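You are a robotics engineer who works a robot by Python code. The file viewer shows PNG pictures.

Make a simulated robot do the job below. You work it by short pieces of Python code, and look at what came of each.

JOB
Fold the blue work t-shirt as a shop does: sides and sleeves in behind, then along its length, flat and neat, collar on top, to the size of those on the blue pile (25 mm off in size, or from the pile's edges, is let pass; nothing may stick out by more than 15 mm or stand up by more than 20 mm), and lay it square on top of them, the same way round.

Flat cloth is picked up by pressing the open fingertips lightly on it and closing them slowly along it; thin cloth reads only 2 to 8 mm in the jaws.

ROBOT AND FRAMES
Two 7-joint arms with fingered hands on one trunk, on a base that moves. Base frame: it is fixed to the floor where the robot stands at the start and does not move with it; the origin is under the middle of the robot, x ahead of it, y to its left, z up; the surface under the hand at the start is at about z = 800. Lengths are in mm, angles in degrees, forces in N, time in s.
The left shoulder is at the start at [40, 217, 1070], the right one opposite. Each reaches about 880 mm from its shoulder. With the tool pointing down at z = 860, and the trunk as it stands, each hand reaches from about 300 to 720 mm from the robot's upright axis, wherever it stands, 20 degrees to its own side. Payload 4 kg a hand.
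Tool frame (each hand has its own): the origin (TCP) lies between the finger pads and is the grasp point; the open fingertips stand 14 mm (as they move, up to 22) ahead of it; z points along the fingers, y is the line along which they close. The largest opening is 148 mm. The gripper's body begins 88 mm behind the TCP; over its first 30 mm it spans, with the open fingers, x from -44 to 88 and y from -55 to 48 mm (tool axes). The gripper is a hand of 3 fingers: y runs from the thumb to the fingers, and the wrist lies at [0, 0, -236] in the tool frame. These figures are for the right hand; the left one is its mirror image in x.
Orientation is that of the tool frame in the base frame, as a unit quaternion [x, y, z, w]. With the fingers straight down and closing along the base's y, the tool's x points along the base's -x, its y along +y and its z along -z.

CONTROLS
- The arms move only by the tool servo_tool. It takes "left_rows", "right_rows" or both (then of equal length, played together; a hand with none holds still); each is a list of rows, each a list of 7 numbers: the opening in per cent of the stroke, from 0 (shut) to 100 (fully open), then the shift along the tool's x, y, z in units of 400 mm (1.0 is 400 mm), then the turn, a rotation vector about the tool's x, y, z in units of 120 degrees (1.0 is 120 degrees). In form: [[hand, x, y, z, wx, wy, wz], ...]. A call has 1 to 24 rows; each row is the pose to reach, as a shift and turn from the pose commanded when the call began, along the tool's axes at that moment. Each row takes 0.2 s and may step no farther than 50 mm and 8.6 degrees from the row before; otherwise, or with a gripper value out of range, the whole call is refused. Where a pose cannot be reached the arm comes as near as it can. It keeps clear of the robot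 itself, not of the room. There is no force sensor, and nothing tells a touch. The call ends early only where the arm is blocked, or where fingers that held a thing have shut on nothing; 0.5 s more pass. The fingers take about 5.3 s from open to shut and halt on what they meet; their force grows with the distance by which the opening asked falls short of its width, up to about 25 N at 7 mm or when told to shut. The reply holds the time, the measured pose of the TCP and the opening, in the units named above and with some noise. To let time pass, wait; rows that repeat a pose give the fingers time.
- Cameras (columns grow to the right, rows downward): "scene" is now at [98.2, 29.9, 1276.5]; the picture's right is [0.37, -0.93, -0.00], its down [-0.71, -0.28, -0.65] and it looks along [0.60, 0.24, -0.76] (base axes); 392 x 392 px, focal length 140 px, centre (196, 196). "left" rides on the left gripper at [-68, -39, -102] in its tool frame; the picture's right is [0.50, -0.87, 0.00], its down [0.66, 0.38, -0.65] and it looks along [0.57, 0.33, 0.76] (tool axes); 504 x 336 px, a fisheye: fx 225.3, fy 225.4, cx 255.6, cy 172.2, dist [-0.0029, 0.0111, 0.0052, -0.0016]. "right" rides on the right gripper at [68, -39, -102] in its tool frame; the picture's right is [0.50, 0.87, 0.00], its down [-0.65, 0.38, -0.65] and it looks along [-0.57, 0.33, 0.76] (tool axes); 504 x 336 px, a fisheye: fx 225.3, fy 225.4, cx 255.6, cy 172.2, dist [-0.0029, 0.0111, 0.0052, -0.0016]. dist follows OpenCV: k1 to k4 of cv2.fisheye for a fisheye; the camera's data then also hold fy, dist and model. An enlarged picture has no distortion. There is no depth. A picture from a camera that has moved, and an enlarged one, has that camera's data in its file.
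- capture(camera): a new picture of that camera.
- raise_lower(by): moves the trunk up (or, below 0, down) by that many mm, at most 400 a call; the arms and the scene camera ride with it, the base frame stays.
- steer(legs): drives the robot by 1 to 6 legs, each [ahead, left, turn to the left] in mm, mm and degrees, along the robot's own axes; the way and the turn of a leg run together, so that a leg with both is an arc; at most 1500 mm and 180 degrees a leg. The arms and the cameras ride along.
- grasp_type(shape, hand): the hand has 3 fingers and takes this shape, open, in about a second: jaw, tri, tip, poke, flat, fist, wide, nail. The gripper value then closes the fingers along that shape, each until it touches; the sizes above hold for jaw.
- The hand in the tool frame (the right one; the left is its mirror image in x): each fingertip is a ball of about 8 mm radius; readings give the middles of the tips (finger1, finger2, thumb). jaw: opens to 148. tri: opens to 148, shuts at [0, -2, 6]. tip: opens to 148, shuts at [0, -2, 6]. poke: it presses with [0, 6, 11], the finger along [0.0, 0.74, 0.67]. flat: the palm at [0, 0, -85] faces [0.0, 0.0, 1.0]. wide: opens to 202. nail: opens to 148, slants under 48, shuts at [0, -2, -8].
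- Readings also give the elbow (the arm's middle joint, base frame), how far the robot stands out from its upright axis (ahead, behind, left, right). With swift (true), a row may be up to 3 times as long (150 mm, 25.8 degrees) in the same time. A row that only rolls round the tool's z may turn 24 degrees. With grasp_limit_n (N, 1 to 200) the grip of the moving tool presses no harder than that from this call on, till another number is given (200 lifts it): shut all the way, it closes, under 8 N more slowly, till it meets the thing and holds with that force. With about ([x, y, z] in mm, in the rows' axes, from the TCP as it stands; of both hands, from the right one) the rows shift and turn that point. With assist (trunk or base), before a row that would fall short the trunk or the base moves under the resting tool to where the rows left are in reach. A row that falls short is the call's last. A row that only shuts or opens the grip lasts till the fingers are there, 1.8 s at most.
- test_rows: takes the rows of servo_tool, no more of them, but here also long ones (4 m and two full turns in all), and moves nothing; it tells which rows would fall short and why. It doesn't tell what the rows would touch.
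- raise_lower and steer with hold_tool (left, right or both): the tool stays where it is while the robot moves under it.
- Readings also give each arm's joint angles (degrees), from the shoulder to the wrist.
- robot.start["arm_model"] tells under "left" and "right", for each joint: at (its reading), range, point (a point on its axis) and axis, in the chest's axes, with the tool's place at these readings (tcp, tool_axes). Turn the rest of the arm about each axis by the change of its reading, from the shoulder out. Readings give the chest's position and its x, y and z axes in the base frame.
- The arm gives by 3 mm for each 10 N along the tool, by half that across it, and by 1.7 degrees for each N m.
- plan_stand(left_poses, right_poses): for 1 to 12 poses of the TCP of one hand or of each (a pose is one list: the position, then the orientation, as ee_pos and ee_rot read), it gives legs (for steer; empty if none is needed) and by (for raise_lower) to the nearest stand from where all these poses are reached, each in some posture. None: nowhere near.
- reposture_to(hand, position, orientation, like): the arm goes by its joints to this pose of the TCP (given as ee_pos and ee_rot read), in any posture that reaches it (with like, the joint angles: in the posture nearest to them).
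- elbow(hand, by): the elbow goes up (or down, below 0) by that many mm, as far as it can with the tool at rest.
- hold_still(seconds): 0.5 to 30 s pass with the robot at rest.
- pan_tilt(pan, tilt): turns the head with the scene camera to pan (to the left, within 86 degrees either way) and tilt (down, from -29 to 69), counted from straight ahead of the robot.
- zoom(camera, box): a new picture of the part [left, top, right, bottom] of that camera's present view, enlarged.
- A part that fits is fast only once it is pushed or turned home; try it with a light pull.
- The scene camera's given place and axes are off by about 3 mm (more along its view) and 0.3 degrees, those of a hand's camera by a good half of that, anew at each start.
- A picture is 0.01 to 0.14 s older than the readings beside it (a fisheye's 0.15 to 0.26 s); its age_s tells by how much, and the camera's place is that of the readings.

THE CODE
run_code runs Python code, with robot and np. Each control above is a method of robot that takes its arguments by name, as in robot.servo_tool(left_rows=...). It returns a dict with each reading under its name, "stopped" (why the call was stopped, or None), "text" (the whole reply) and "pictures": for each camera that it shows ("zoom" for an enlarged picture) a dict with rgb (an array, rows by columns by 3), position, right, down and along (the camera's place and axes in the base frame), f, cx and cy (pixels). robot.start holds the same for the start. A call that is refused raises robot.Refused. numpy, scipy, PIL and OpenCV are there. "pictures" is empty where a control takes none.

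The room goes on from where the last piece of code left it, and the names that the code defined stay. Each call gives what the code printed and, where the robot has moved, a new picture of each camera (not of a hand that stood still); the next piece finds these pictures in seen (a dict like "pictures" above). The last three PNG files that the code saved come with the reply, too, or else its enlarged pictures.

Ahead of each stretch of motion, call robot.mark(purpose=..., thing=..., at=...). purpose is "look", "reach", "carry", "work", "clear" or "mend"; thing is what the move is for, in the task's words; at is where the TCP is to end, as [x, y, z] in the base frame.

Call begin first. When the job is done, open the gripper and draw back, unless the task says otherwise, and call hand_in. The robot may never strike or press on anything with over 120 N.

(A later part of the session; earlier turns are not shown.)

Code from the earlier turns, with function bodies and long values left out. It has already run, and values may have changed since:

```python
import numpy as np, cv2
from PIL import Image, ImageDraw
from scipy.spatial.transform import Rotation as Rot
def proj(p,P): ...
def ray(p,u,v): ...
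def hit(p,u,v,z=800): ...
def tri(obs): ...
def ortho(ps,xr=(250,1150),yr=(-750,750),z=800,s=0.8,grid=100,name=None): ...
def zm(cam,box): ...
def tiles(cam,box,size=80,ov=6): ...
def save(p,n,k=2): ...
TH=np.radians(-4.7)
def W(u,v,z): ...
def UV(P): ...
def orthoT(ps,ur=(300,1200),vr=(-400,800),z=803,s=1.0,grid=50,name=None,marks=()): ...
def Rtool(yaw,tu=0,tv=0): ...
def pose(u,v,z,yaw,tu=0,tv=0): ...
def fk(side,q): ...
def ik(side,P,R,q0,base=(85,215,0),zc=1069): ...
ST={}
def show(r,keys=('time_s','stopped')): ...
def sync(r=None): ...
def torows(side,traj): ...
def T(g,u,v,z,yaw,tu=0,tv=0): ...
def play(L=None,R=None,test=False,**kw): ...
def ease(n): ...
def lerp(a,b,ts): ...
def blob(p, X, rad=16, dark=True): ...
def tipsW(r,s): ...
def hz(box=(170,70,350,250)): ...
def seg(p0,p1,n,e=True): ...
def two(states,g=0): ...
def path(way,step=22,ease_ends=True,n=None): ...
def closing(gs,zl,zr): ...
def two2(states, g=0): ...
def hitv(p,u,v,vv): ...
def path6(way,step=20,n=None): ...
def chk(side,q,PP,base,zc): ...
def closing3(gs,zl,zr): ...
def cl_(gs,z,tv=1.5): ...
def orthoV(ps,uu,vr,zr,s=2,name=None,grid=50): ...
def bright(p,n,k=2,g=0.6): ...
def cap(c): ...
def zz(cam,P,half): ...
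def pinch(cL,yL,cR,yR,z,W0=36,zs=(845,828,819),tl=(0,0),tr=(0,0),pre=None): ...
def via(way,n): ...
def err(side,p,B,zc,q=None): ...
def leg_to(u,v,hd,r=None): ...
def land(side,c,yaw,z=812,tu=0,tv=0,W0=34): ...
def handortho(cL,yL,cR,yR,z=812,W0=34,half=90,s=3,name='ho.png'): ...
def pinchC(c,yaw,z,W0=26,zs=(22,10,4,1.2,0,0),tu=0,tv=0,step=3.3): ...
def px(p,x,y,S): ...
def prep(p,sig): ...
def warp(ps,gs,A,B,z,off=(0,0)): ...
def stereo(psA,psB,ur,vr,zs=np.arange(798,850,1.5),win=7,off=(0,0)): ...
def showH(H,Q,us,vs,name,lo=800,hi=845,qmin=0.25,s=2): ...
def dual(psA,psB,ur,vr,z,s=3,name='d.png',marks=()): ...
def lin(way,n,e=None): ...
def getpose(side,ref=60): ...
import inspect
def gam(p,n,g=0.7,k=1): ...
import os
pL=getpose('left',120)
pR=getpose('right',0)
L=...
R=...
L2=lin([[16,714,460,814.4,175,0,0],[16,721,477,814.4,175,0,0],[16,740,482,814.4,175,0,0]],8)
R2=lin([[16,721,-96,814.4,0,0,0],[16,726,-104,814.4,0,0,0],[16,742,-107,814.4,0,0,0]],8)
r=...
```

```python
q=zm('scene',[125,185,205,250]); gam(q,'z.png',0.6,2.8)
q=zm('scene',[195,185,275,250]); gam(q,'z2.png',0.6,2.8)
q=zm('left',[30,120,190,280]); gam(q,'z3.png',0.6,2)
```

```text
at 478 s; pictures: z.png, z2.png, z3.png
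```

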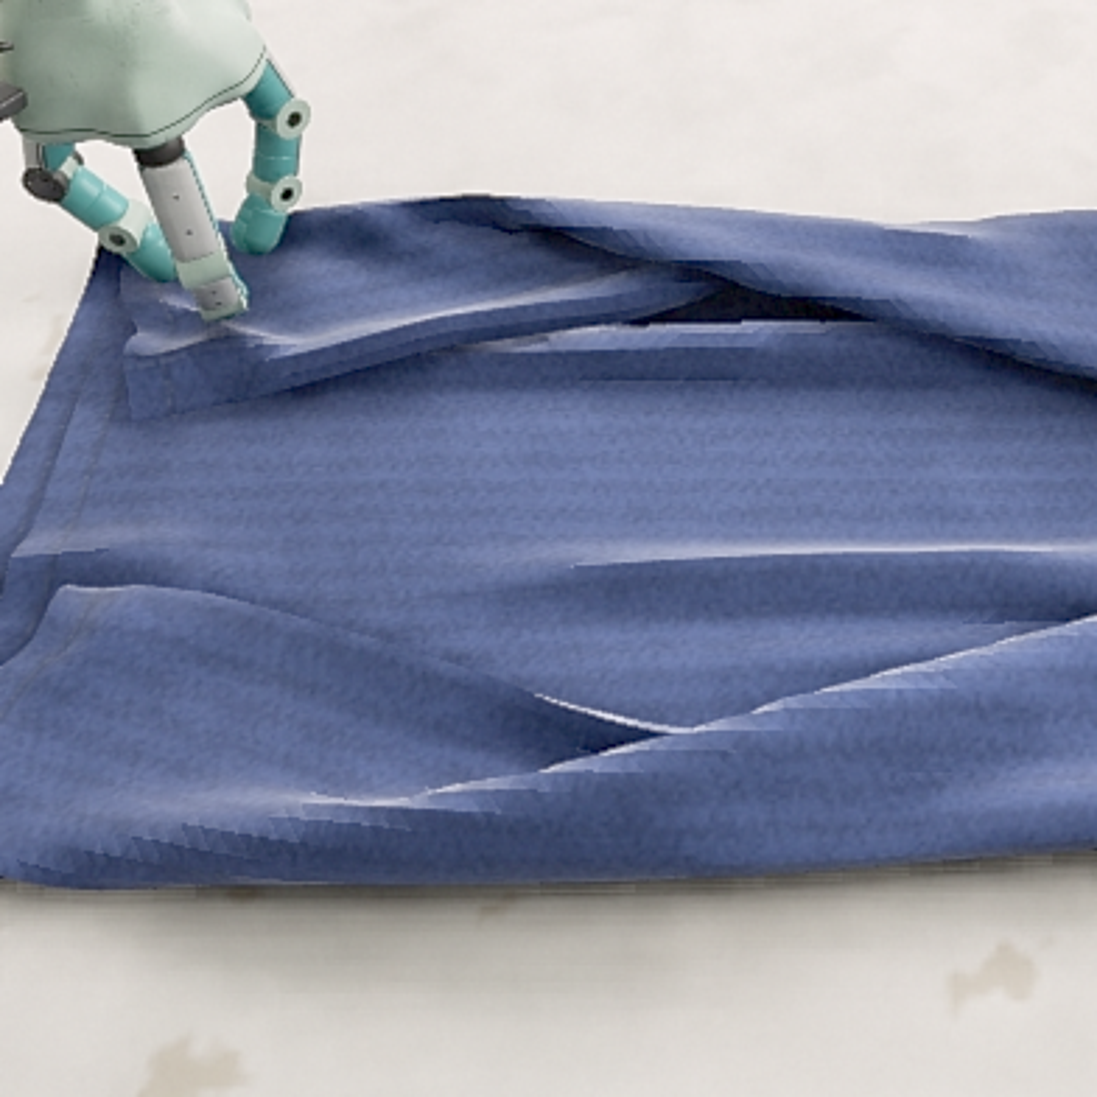

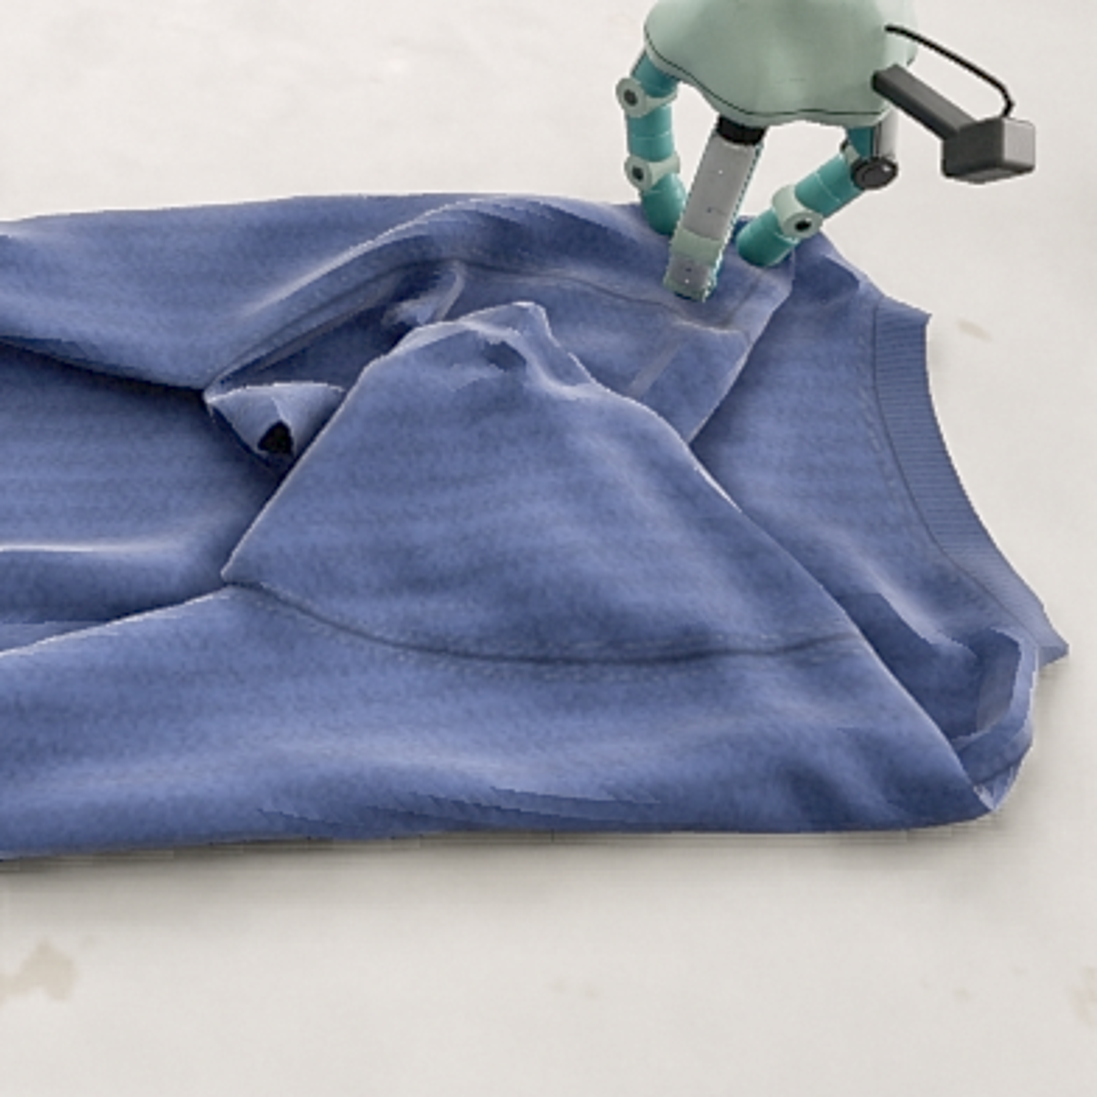

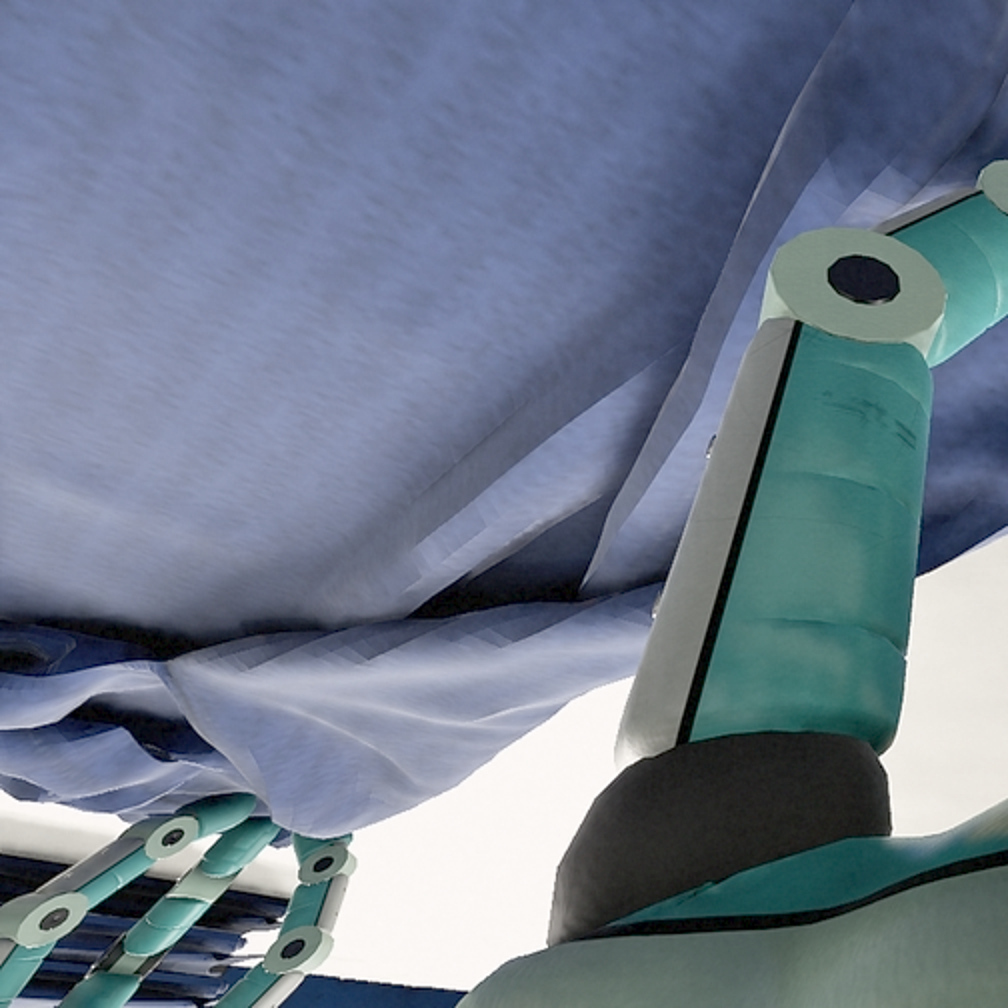

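```python
qa=zm('scene',[125,185,205,250]); qb=zm('scene',[195,185,275,250]); ql=zm('left',[30,120,190,280])
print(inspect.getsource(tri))
for nm,o in (('armpit far',[px(qb,205,390,1097),px(ql,162,665,1008)]),('dart cross',[px(qa,725,283,1097),px(ql,582,595,1008)]),('peak',[px(qb,470,200,1097),px(ql,305,836,1008)])):
    P=tri(*o) if True else None
    print(nm,UV(P[0]) if isinstance(P,tuple) else UV(P))
```

```text
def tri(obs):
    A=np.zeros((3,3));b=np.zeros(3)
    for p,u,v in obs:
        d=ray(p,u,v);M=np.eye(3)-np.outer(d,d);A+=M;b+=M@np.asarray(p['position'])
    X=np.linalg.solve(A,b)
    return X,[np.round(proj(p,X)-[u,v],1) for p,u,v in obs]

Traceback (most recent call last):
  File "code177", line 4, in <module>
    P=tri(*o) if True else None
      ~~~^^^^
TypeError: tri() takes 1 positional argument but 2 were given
at 478 s; pictures: 1047_zoom.png, 1048_zoom.png, 1049_zoom.png
```

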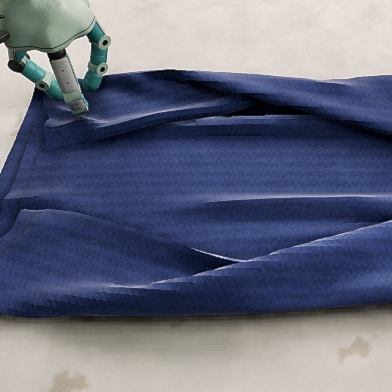

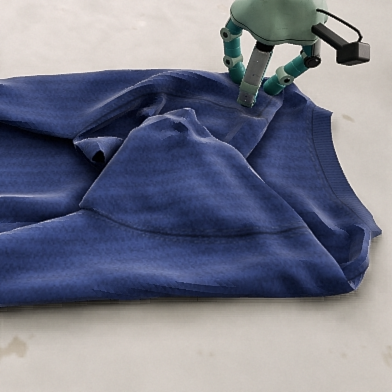

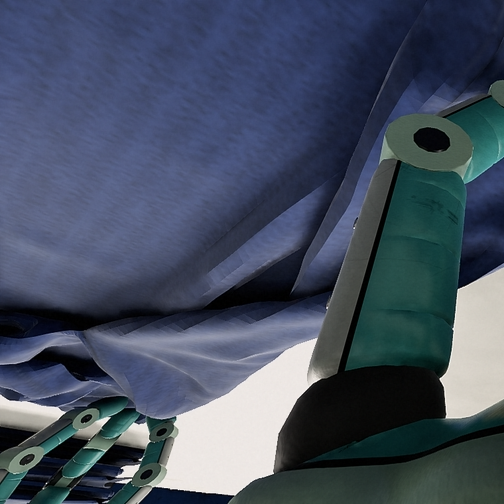

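```python
for nm,o in (('armpit far',[px(qb,205,390,1097),px(ql,162,665,1008)]),('dart cross',[px(qa,725,283,1097),px(ql,582,595,1008)]),('peak',[px(qb,470,200,1097),px(ql,305,836,1008)])):
    P,e_=tri(o); print(nm,UV(P),e_)
# side-on height profile from the left camera: project onto vertical planes
print(UV(ql['position']))
for (x,y) in ((305,836),(500,745),(620,680),(162,665),(0,790)):
    d=ray(*px(ql,x,y,1008)); o=np.array(ql['position']); 
    print((x,y),[UV(o+d*t) for t in (250,350,450,550)])
Image.fromarray(np.zeros((8,8,3),np.uint8)).save('n.png')
```

```text
armpit far [667.4 100.7 813.7] [array([-0.2,  0.9]), array([0.3, 1.5])]
dart cross [724.3 269.9 815.5] [array([ 0. , -0.3]), array([-0.1, -0.4])]
peak [748.2  -9.9 831.3] [array([-0.1,  2.9]), array([0.5, 3.9])]
[676.1 526.5 920.9]
(305, 836) [array([708. , 282.1, 879. ]), array([720.7, 184.3, 862.2]), array([733.4,  86.6, 845.4]), array([746.2, -11.2, 828.7])]
(500, 745) [array([725.7, 289.5, 858.7]), array([745.5, 194.7, 833.8]), array([765.3,  99.8, 808.9]), array([785.1,   5. , 784.1])]
(620, 680) [array([737.9, 297.6, 841.6]), array([762.6, 206. , 809.9]), array([787.3, 114.4, 778.2]), array([812. ,  22.8, 746.5])]
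(162, 665) [array([670.8, 284.2, 859.5]), array([668.6, 187.3, 835. ]), array([666.5,  90.4, 810.4]), array([664.3,  -6.6, 785.9])]
(0, 790) [array([668.8, 279.9, 880.2]), array([665.9, 181.3, 864. ]), array([662.9,  82.7, 847.7]), array([660. , -16. , 831.4])]
at 478 s; pictures: n.png
```

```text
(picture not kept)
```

```python
n=16
L=via([[16,740,482,814.4,175,0,0],[20,738,483,850,175,0,0],[50,685,492,872,178,0,0],[78,622,498,850,180,0,0]],n)
R=via([[16,742,-107,814.4,0,0,0],[20,740,-105,855,0,0,0],[50,690,-25,890,0,0,0],[78,627,65,865,0,0,0]],n)
L=[(16+62*min(1,(i+1)/(n-1)) if i>1 else 16,)+p[1:] for i,p in enumerate(L)]
R=[(16+62*min(1,(i+1)/(n-1)) if i>1 else 16,)+p[1:] for i,p in enumerate(R)]
L+=[T(78,622,498,z,180) for z in (838,828,822,818,817,817)]
R+=[T(78,627,65,z,0) for z in (848,832,821,816,814.6,814.6)]
r=play(L,R,test=True)
if 'every row' in r['text']:
    robot.mark(purpose="reach",thing="side flaps: armpits and hem corners",at=[float(x) for x in W(622,498,817)])
    r=play(L,R)
    print(tipsW(r,'left'),tipsW(r,'right'))
    ps=tiles('scene',[90,150,310,280],100)
    orthoT(ps,ur=(380,900),vr=(-300,650),z=812,s=1.4,name='o.png')
    a=cap('left'); b=cap('right')
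    gam(np.concatenate([a['rgb'],b['rgb']],0),'h.png',0.8,2)
```

```text
every row is in reach
left fingertips at the last pose, as now bent (base frame): [[643.0, 438.0, 811.0], [677.0, 436.0, 811.0], [663.0, 466.0, 811.0]]
right fingertips at the last pose, as now bent (base frame): [[614.0, 25.0, 809.0], [649.0, 21.0, 809.0], [629.0, -6.0, 809.0]]
t 483.5 stopped None base [ 88.6 173.6] -4.9 chest z 1147.2
left uvz [621.9 498.7 818.1] w 114.9 tips [[-57.1, 32.7, 5.4], [57.0, 33.4, 6.0], [0.7, -65.8, 6.4]] q [84.7, 49.5, -98.7, 88.7, -120.8, 91.9, 102.7]
right uvz [627.5  66.2 818.9] w 116.2 tips [[56.8, 33.6, 5.7], [-56.6, 33.0, 5.4], [-0.1, -67.0, 6.0]] q [82.8, 23.9, -95.3, 86.3, -126.7, 98.2, 123.2]
TEXT ["left joints allow a turn about the tool's z of: [280.0, -90.0]", "right joints allow a turn about the tool's z of: [70.0, -300.0]"]
[[564.7 466.3 812.6]
 [678.8 465.1 812.3]
 [622.9 564.5 811.6]] [[570.8 100.  812.7]
 [684.2  99.  813.3]
 [627.3  -0.8 813.6]]
at 484 s; pictures: scene, right, left, o.png, h.png
```

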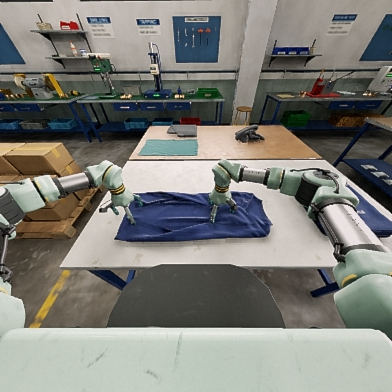

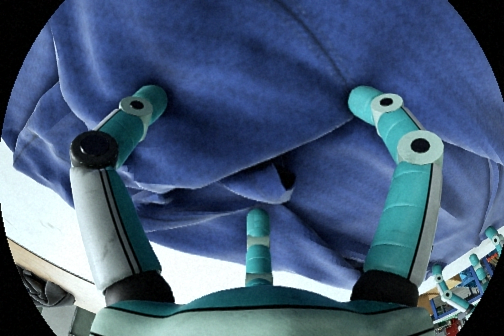

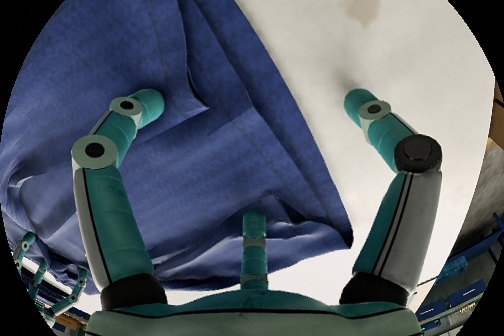

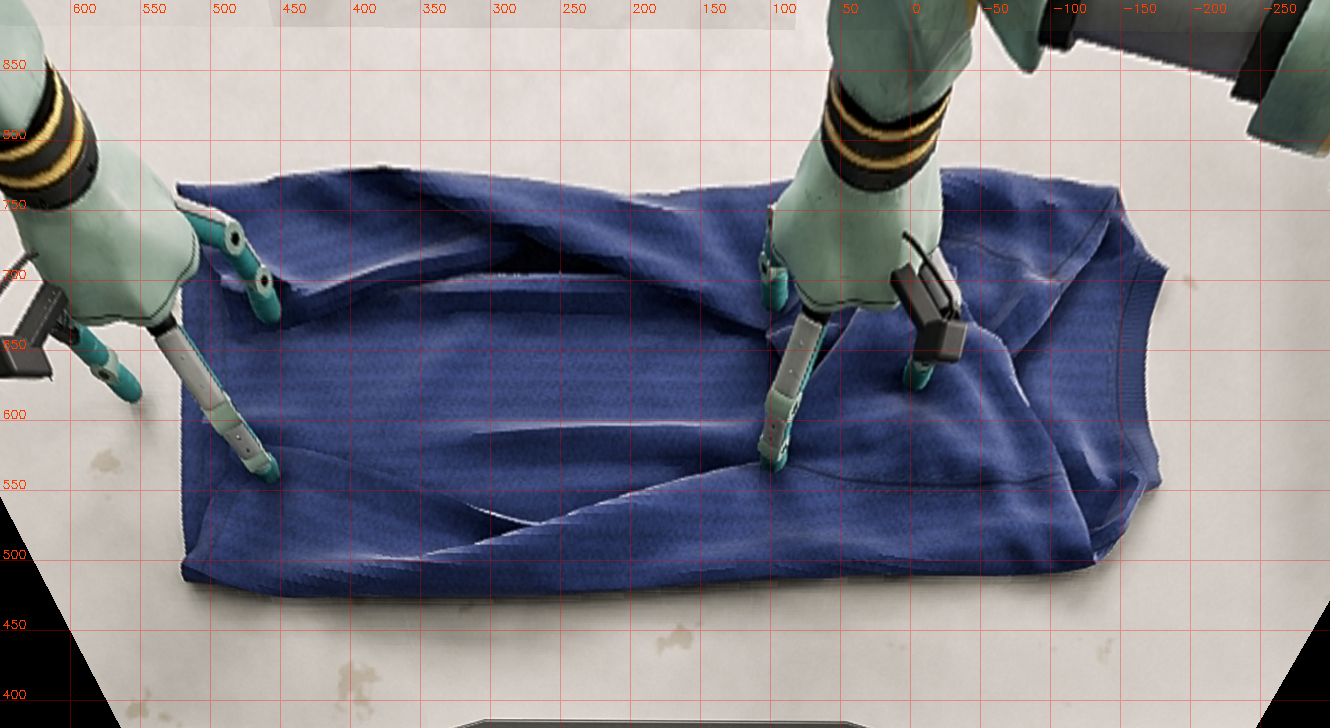

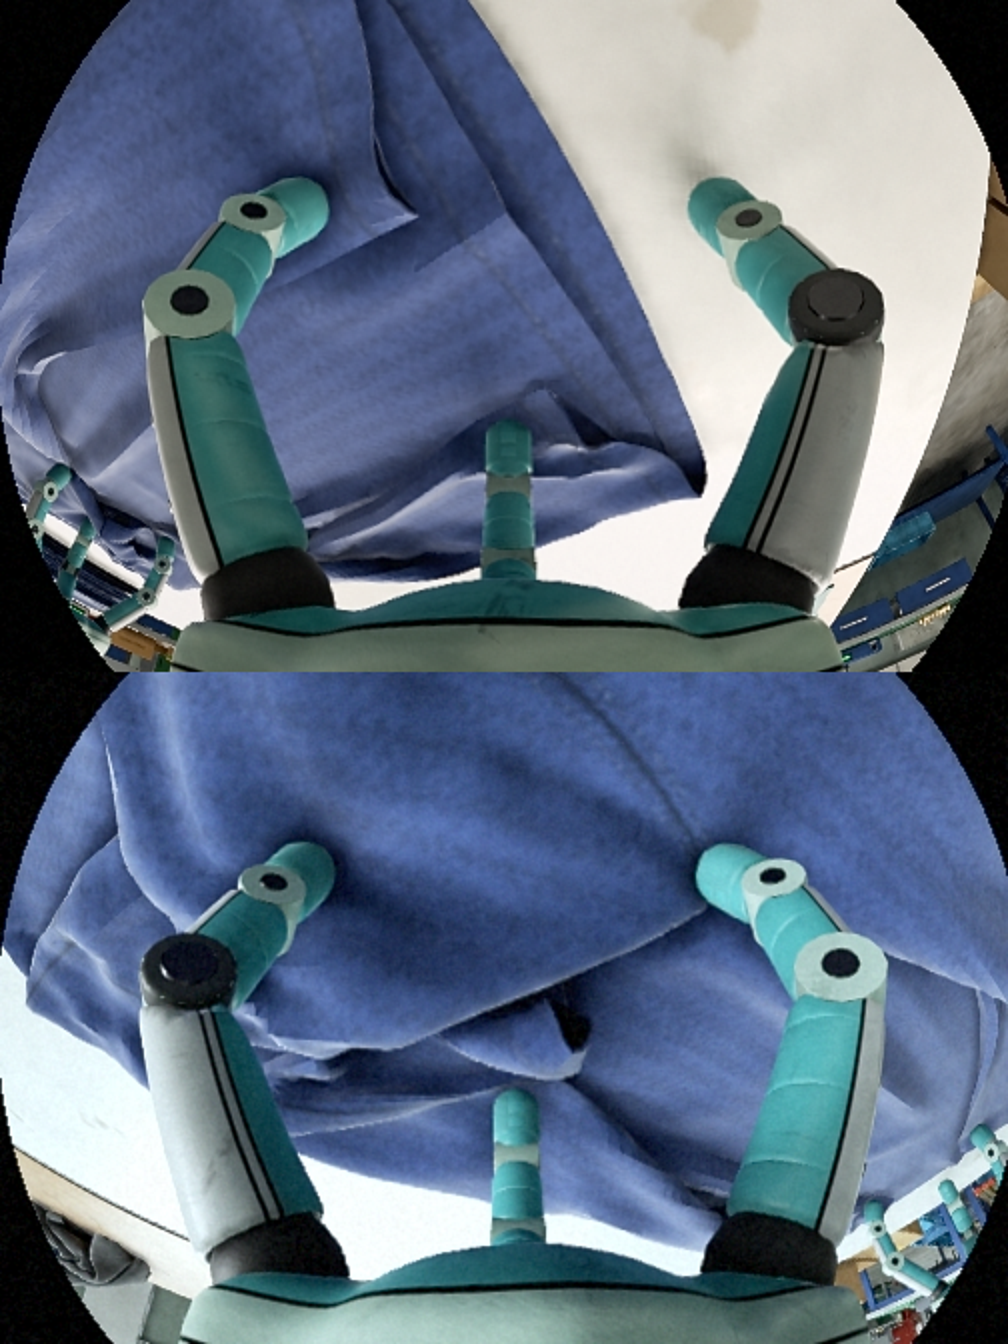

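```python
robot.mark(purpose="work",thing="side flaps: smooth their edges straight",at=[float(x) for x in W(622,528,817)])
L=lin([[78,622,498,817,180,0,0],[78,622,528,817,180,0,0]],8)
r=play(L,None)
ps=tiles('scene',[90,150,310,280],100)
orthoT(ps,ur=(380,900),vr=(-300,650),z=812,s=1.4,name='o.png')
a=cap('left'); b=cap('right')
gam(np.concatenate([a['rgb'],b['rgb']],0),'h.png',0.8,2)
```

```text
t 485.8 stopped None base [ 88.6 173.6] -4.9 chest z 1147.2
left uvz [621.9 527.9 817.7] w 114.9 tips [[-57.0, 32.1, 6.3], [57.0, 33.4, 6.0], [0.7, -65.8, 6.4]] q [84.7, 52.0, -98.8, 86.6, -119.8, 91.4, 98.2]
right uvz [627.5  66.1 818.7] w 116.0 tips [[56.8, 33.6, 5.7], [-56.6, 33.0, 5.4], [-0.1, -65.4, 6.2]] q [82.8, 23.8, -95.4, 86.3, -126.7, 98.3, 123.2]
TEXT ["left joints allow a turn about the tool's z of: [270.0, -80.0]"]
at 488 s; pictures: scene, left, o.png, h.png
```

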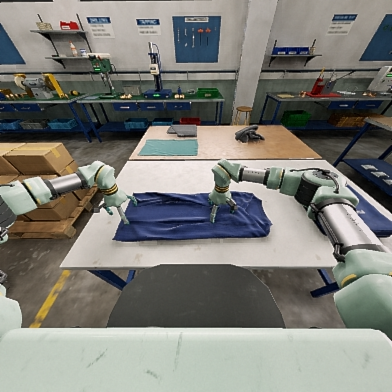

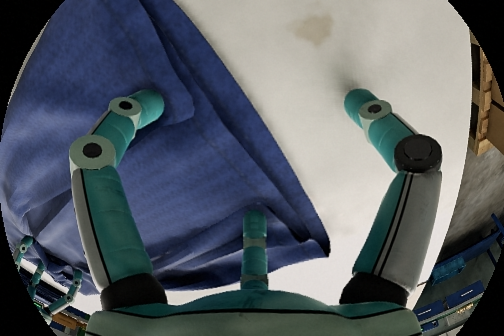

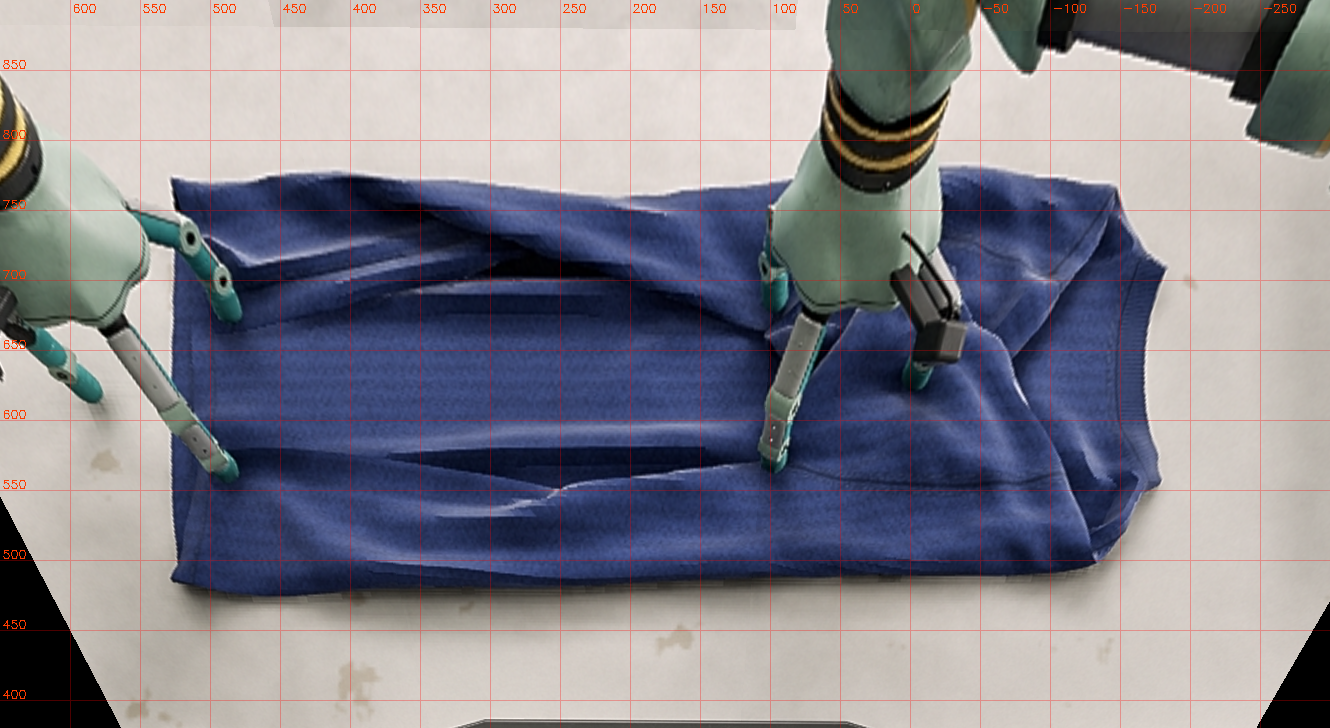

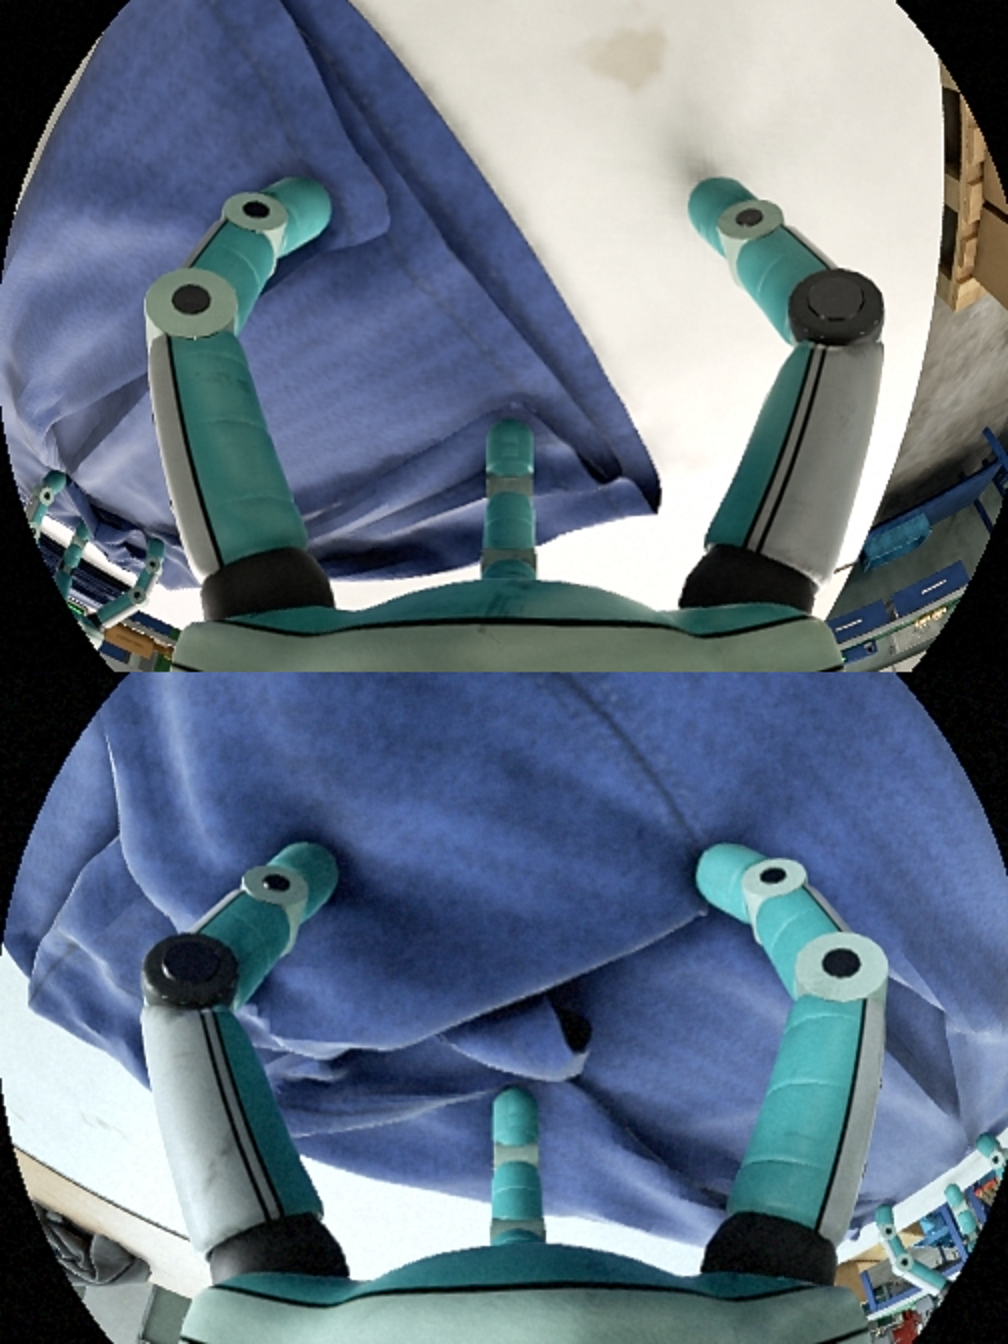

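```python
L=lin([[78,622,528,817,180,0,0],[78,622,530,816.4,181,-0.6,0],[78,617,541,816.4,188,-0.6,0]],7)
r=play(L,None); print(tipsW(r,'left'))
ps=tiles('scene',[90,150,310,280],100)
orthoT(ps,ur=(380,900),vr=(-300,650),z=812,s=1.4,name='o.png')
a=cap('left'); b=cap('right')
gam(np.concatenate([a['rgb'],b['rgb']],0),'h.png',0.8,2)
```

```text
t 490.2 stopped None base [ 88.6 173.5] -4.9 chest z 1147.2
left uvz [616.7 540.7 817.7] w 115.7 tips [[-57.0, 32.4, 5.4], [57.0, 33.4, 6.0], [0.7, -65.8, 6.4]] q [84.1, 53.5, -97.8, 86.5, -120.0, 92.1, 104.0]
right uvz [627.5  65.9 818.8] w 116.2 tips [[56.8, 33.6, 5.7], [-56.6, 33.0, 5.4], [-0.1, -65.4, 6.2]] q [82.8, 23.7, -95.4, 86.2, -126.7, 98.3, 123.2]
TEXT ["left joints allow a turn about the tool's z of: [280.0, -70.0]"]
[[564.4 501.1 812.8]
 [677.5 515.1 811.5]
 [608.7 606.  810.9]]
at 491 s; pictures: scene, left, o.png, h.png
```

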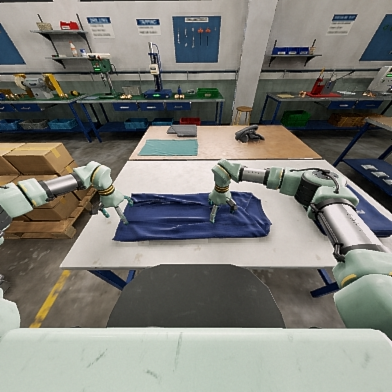

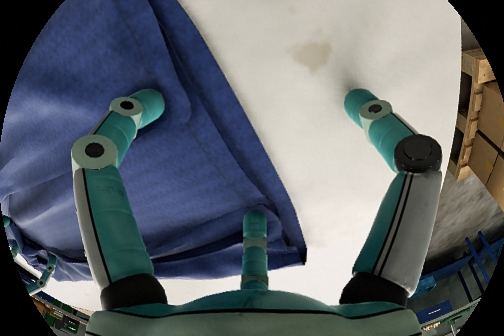

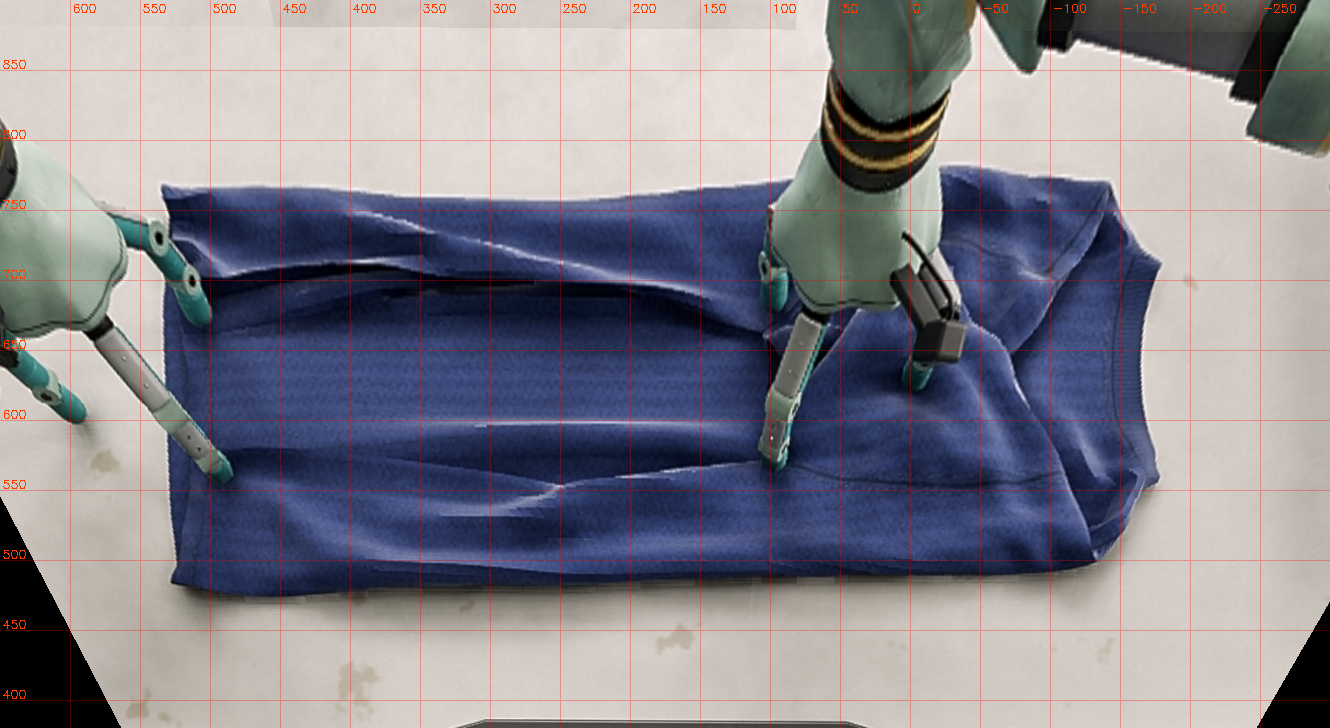

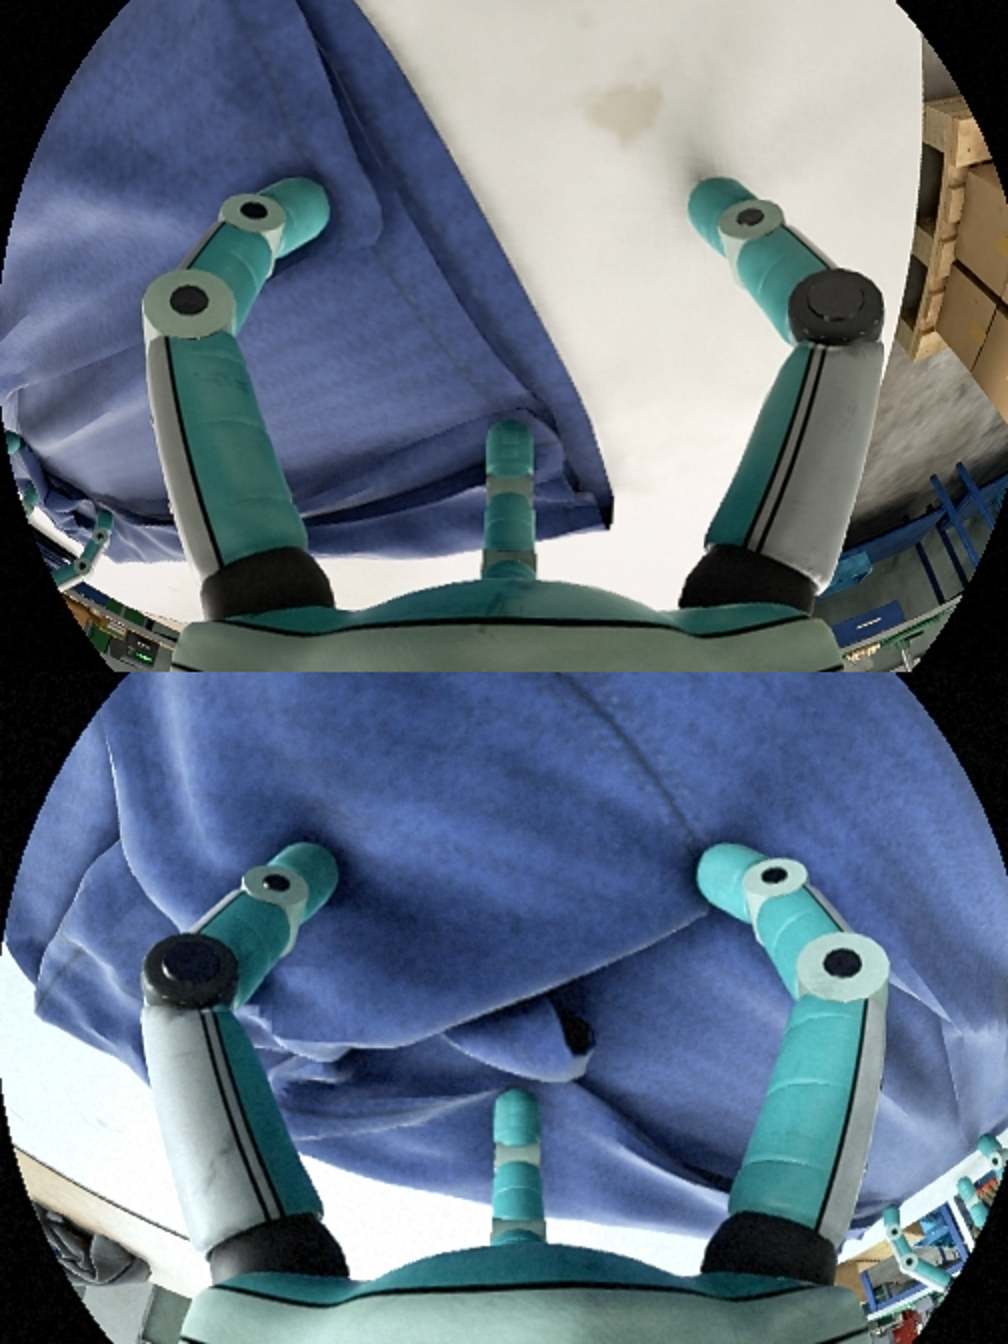

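```python
def fz(tu,g=100):
    # TCP offset (u,z) so that the two finger tips (yaw 90) press at a given u with the same depth as upright
    y=(8+0.74*g)*0.5; a=np.radians(tu)
    return y*np.cos(a)-6*np.sin(a), y*np.sin(a)+6*np.cos(a)-6
print(fz(12),fz(10))
duL,dzL=fz(12); duR,dzR=fz(10)
PL=T(100,508+duL,40,814.4+dzL,90,12,0); PR=T(100,745+duR,40,814.4+dzR,90,10,0); PR2=T(100,745+duR+25,40,814.4+dzR,90,10,0)
r=ST['r']; print(r['left_joint angles'],r['right_joint angles'])
```

```text
(np.float64(38.856581485179476), np.float64(8.393264927930968)) (np.float64(39.33522880749895), np.float64(7.028421802417391))
[84.1, 53.5, -97.8, 86.5, -120.0, 92.1, 104.0] [82.8, 23.7, -95.4, 86.2, -126.7, 98.3, 123.2]
at 491 s; pictures: none, as the robot has not moved
```

```python
def clear_arms(qL,qR,base,zc):
    Rb=Rot.from_euler('z',TH+np.radians(base[2])).as_matrix(); o=W(base[0],base[1],zc)+Rb@np.array([7.6,1.4,0])
    out=[]
    for s,q in (('left',qL),('right',qR)):
        p,rr,pts=fk(s,q); out.append([UV(o+Rb@np.array(x)) for x in pts]+[UV(o+Rb@p)])
    return out
for base in ((90,174,0),(90,130,15),(90,90,10),(90,60,15)):
    for vs in (40,290):
        if vs==290: b=(base[0],base[1]+250,base[2])
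        else: b=base
        qL,eL=ik('left',W(508+duL,vs,823),Rtool(90,12),np.array(r['left_joint angles']),b,1147)
        qR,eR=ik('right',W(770+duR,vs,821),Rtool(90,10),np.array(r['right_joint angles']),b,1147)
        if vs==40:
            print(b,qL,round(eL,1),qR,round(eR,1))
            A_,B_=clear_arms(qL,qR,b,1147); print(' L',np.round(A_[3]),np.round(A_[5]),' R',np.round(B_[3]),np.round(B_[5]))
```

```text
(90, 174, 0) [  89.2   -8.7 -107.3   85.9 -127.6   88.1   72.3] 0.0 [  81.3   -2.5  -90.8   11.1 -118.5   85.2  -10.4] 1.8
 L [ 489.  307. 1136.] [ 498.   40. 1054.]  R [ 492.    4. 1094.] [ 766.   40. 1053.]
(90, 130, 15) [  88.6  -18.2 -107.1   80.4 -125.7   85.9   62.3] 0.0 [  85.    27.8 -101.    55.4 -116.8   82.4   20.9] 0.0
 L [ 438.  301. 1133.] [ 498.   40. 1054.]  R [ 548. -121. 1114.] [ 768.   40. 1053.]
(90, 90, 10) [  89.8   -6.7 -107.8   91.7 -128.    85.7   67.4] 0.0 [  83.6   12.4  -98.8   39.7 -116.9   84.4   14.6] 0.0
 L [ 461.  303. 1139.] [ 498.   40. 1054.]  R [ 533. -102. 1104.] [ 768.   40. 1053.]
(90, 60, 15) [  89.8   -7.5 -107.9   91.6 -127.5   84.5   63.7] 0.0 [  84.3   17.8 -100.1   46.7 -117.3   84.1   21.6] 0.0
 L [ 441.  300. 1139.] [ 498.   40. 1054.]  R [ 551. -127. 1109.] [ 768.   40. 1053.]
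at 491 s; pictures: none, as the robot has not moved
```

```python
robot.mark(purpose="reach",thing="both side folds of the shirt, at the chest",at=[float(x) for x in W(547,40,823)])
L=via([[78,617,541,816.4,188,-0.6,0],[80,615,538,850,186,0,0],[92,620,400,905,150,5,0],[100,632,190,915,110,10,0]],14)
R=via([[78,627,65,814.6,0,0,0],[80,628,62,855,2,0,0],[92,690,-40,905,35,4,0],[100,725,-120,915,62,8,0]],14)
r=play(L,R,test=True)
if 'every row' in r['text']:
    r=play(L,R)
    r=robot.steer(legs=[leg_to(90,130,15)]); show(r); sync()
    print(getpose('left',120),getpose('right',90))
    ps=tiles('scene',[120,150,340,290],100)
    orthoT(ps,ur=(380,900),vr=(-300,650),z=812,s=1.4,name='o.png')
```

```text
every row is in reach
left fingertips at the last pose, as now bent (base frame): [[600.0, 184.0, 900.0], [631.0, 75.0, 907.0], [709.0, 155.0, 920.0]]
right fingertips at the last pose, as now bent (base frame): [[656.0, -209.0, 902.0], [717.0, -113.0, 909.0], [769.0, -214.0, 918.0]]
Traceback (most recent call last):
  File "code184", line 6, in <module>
    r=play(L,R)
  File "code13", line 21, in play
    r=robot.servo_tool(**a,**kw)
Refused: row 5 steps farther than a row can; nothing moved
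at 491 s; pictures: scene
```

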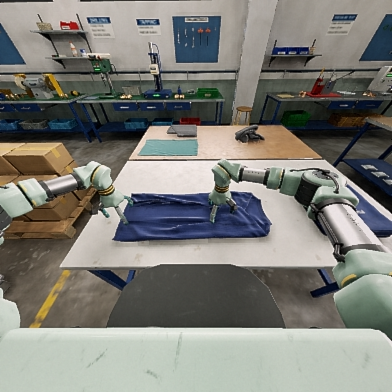

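```python
L=via([[78,617,541,816.4,188,-0.6,0],[80,615,538,850,184,0,0],[92,620,400,905,150,5,0],[100,632,190,915,110,10,0]],18)
R=via([[78,627,65,814.6,0,0,0],[80,628,62,855,4,0,0],[92,690,-40,905,35,4,0],[100,725,-120,915,62,8,0]],18)
r=play(L,R)
r=robot.steer(legs=[leg_to(90,130,15)]); show(r); sync()
print(getpose('left',120),getpose('right',90))
ps=tiles('scene',[120,150,340,290],100)
orthoT(ps,ur=(380,900),vr=(-300,650),z=812,s=1.4,name='o.png')
```

```text
t 495.6 stopped None base [ 88.6 173.6] -4.9 chest z 1151.6
left uvz [632.4 190.3 915. ] w 146.1 tips [[-70.8, 40.5, 5.9], [71.3, 41.2, 5.8], [-0.2, -82.4, 5.6]] q [96.9, 14.1, -100.5, 91.2, -122.0, 94.5, 69.8]
right uvz [ 724.8 -119.7  915.2] w 146.9 tips [[71.1, 41.4, 6.1], [-71.9, 41.0, 6.1], [-0.1, -81.8, 5.9]] q [96.2, 37.3, -102.3, 70.7, -114.3, 91.4, 33.7]
TEXT ["left joints allow a turn about the tool's z of: [240.0, -130.0]", "right joints allow a turn about the tool's z of: [160.0, -200.0]"]
t 497.4 stopped None base [ 91.5 131.1] 10.6 chest z 1151.6
left uvz [610.4 291.  914.8] w 146.1 tips [[-70.8, 40.5, 5.9], [71.3, 41.2, 5.8], [-0.2, -82.4, 5.6]] q [96.9, 14.1, -100.5, 91.2, -122.0, 94.5, 69.8]
right uvz [782.4  17.1 915.2] w 146.9 tips [[71.1, 41.4, 6.1], [-71.9, 41.0, 6.1], [-0.1, -81.8, 5.9]] q [96.3, 37.2, -102.3, 70.6, -114.3, 91.4, 33.7]
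[np.float64(610.408913875153), np.float64(290.99449799224067), np.float64(914.8), np.float64(125.78702055434286), np.float64(9.507110736102284), np.float64(2.820549375627892)] [np.float64(782.4324303387251), np.float64(17.068742022658448), np.float64(915.2), np.float64(77.64634961043166), np.float64(7.865275476949517), np.float64(2.1590804762379663)]
at 497 s; pictures: scene, right, left, o.png
```

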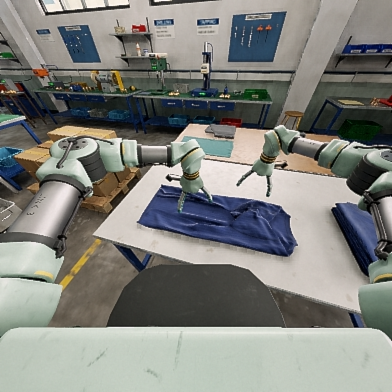

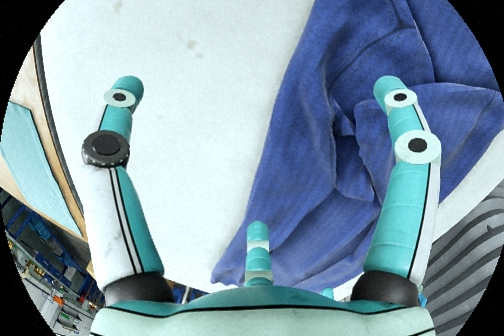

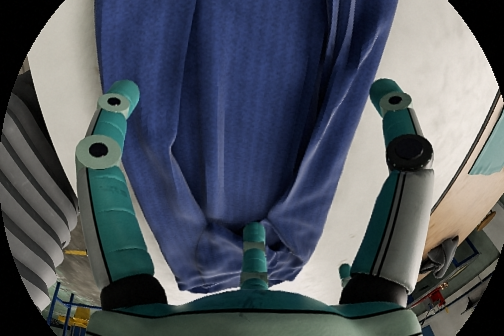

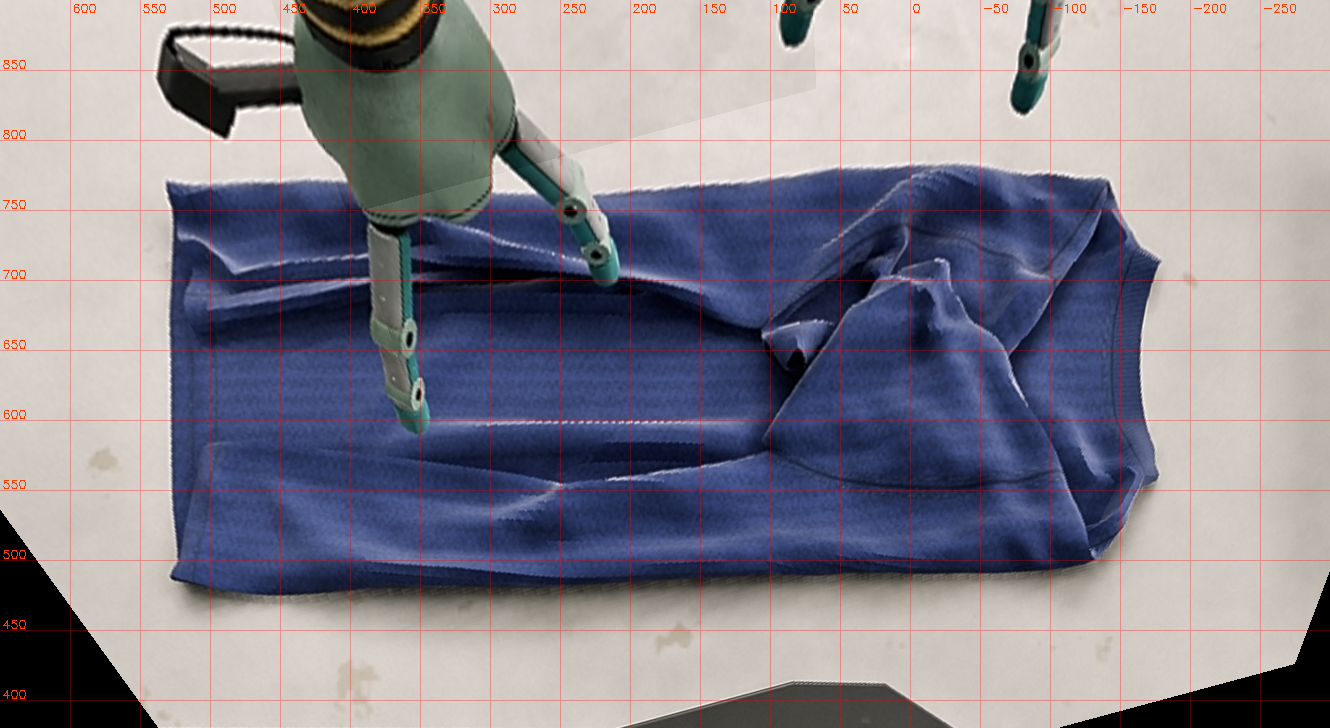

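```python
pr=tiles('right',[200,0,504,300],130)
pl=tiles('left',[80,0,420,300],130)
print(UV(pr[0]['position']),UV(pl[0]['position']))
orthoT(pr,ur=(450,830),vr=(-200,300),z=812,s=2,grid=25,name='_t.png'); a=np.array(Image.open('_t.png'))
orthoT(pl,ur=(450,830),vr=(0,500),z=812,s=2,grid=25,name='_t.png'); b=np.array(Image.open('_t.png')); os.remove('_t.png')
gam(a,'a.png',0.7); gam(b,'b.png',0.7)
```

```text
[ 792.4  -62.5 1017.7] [ 586.   363.7 1018.3]
at 497 s; pictures: a.png, b.png
```

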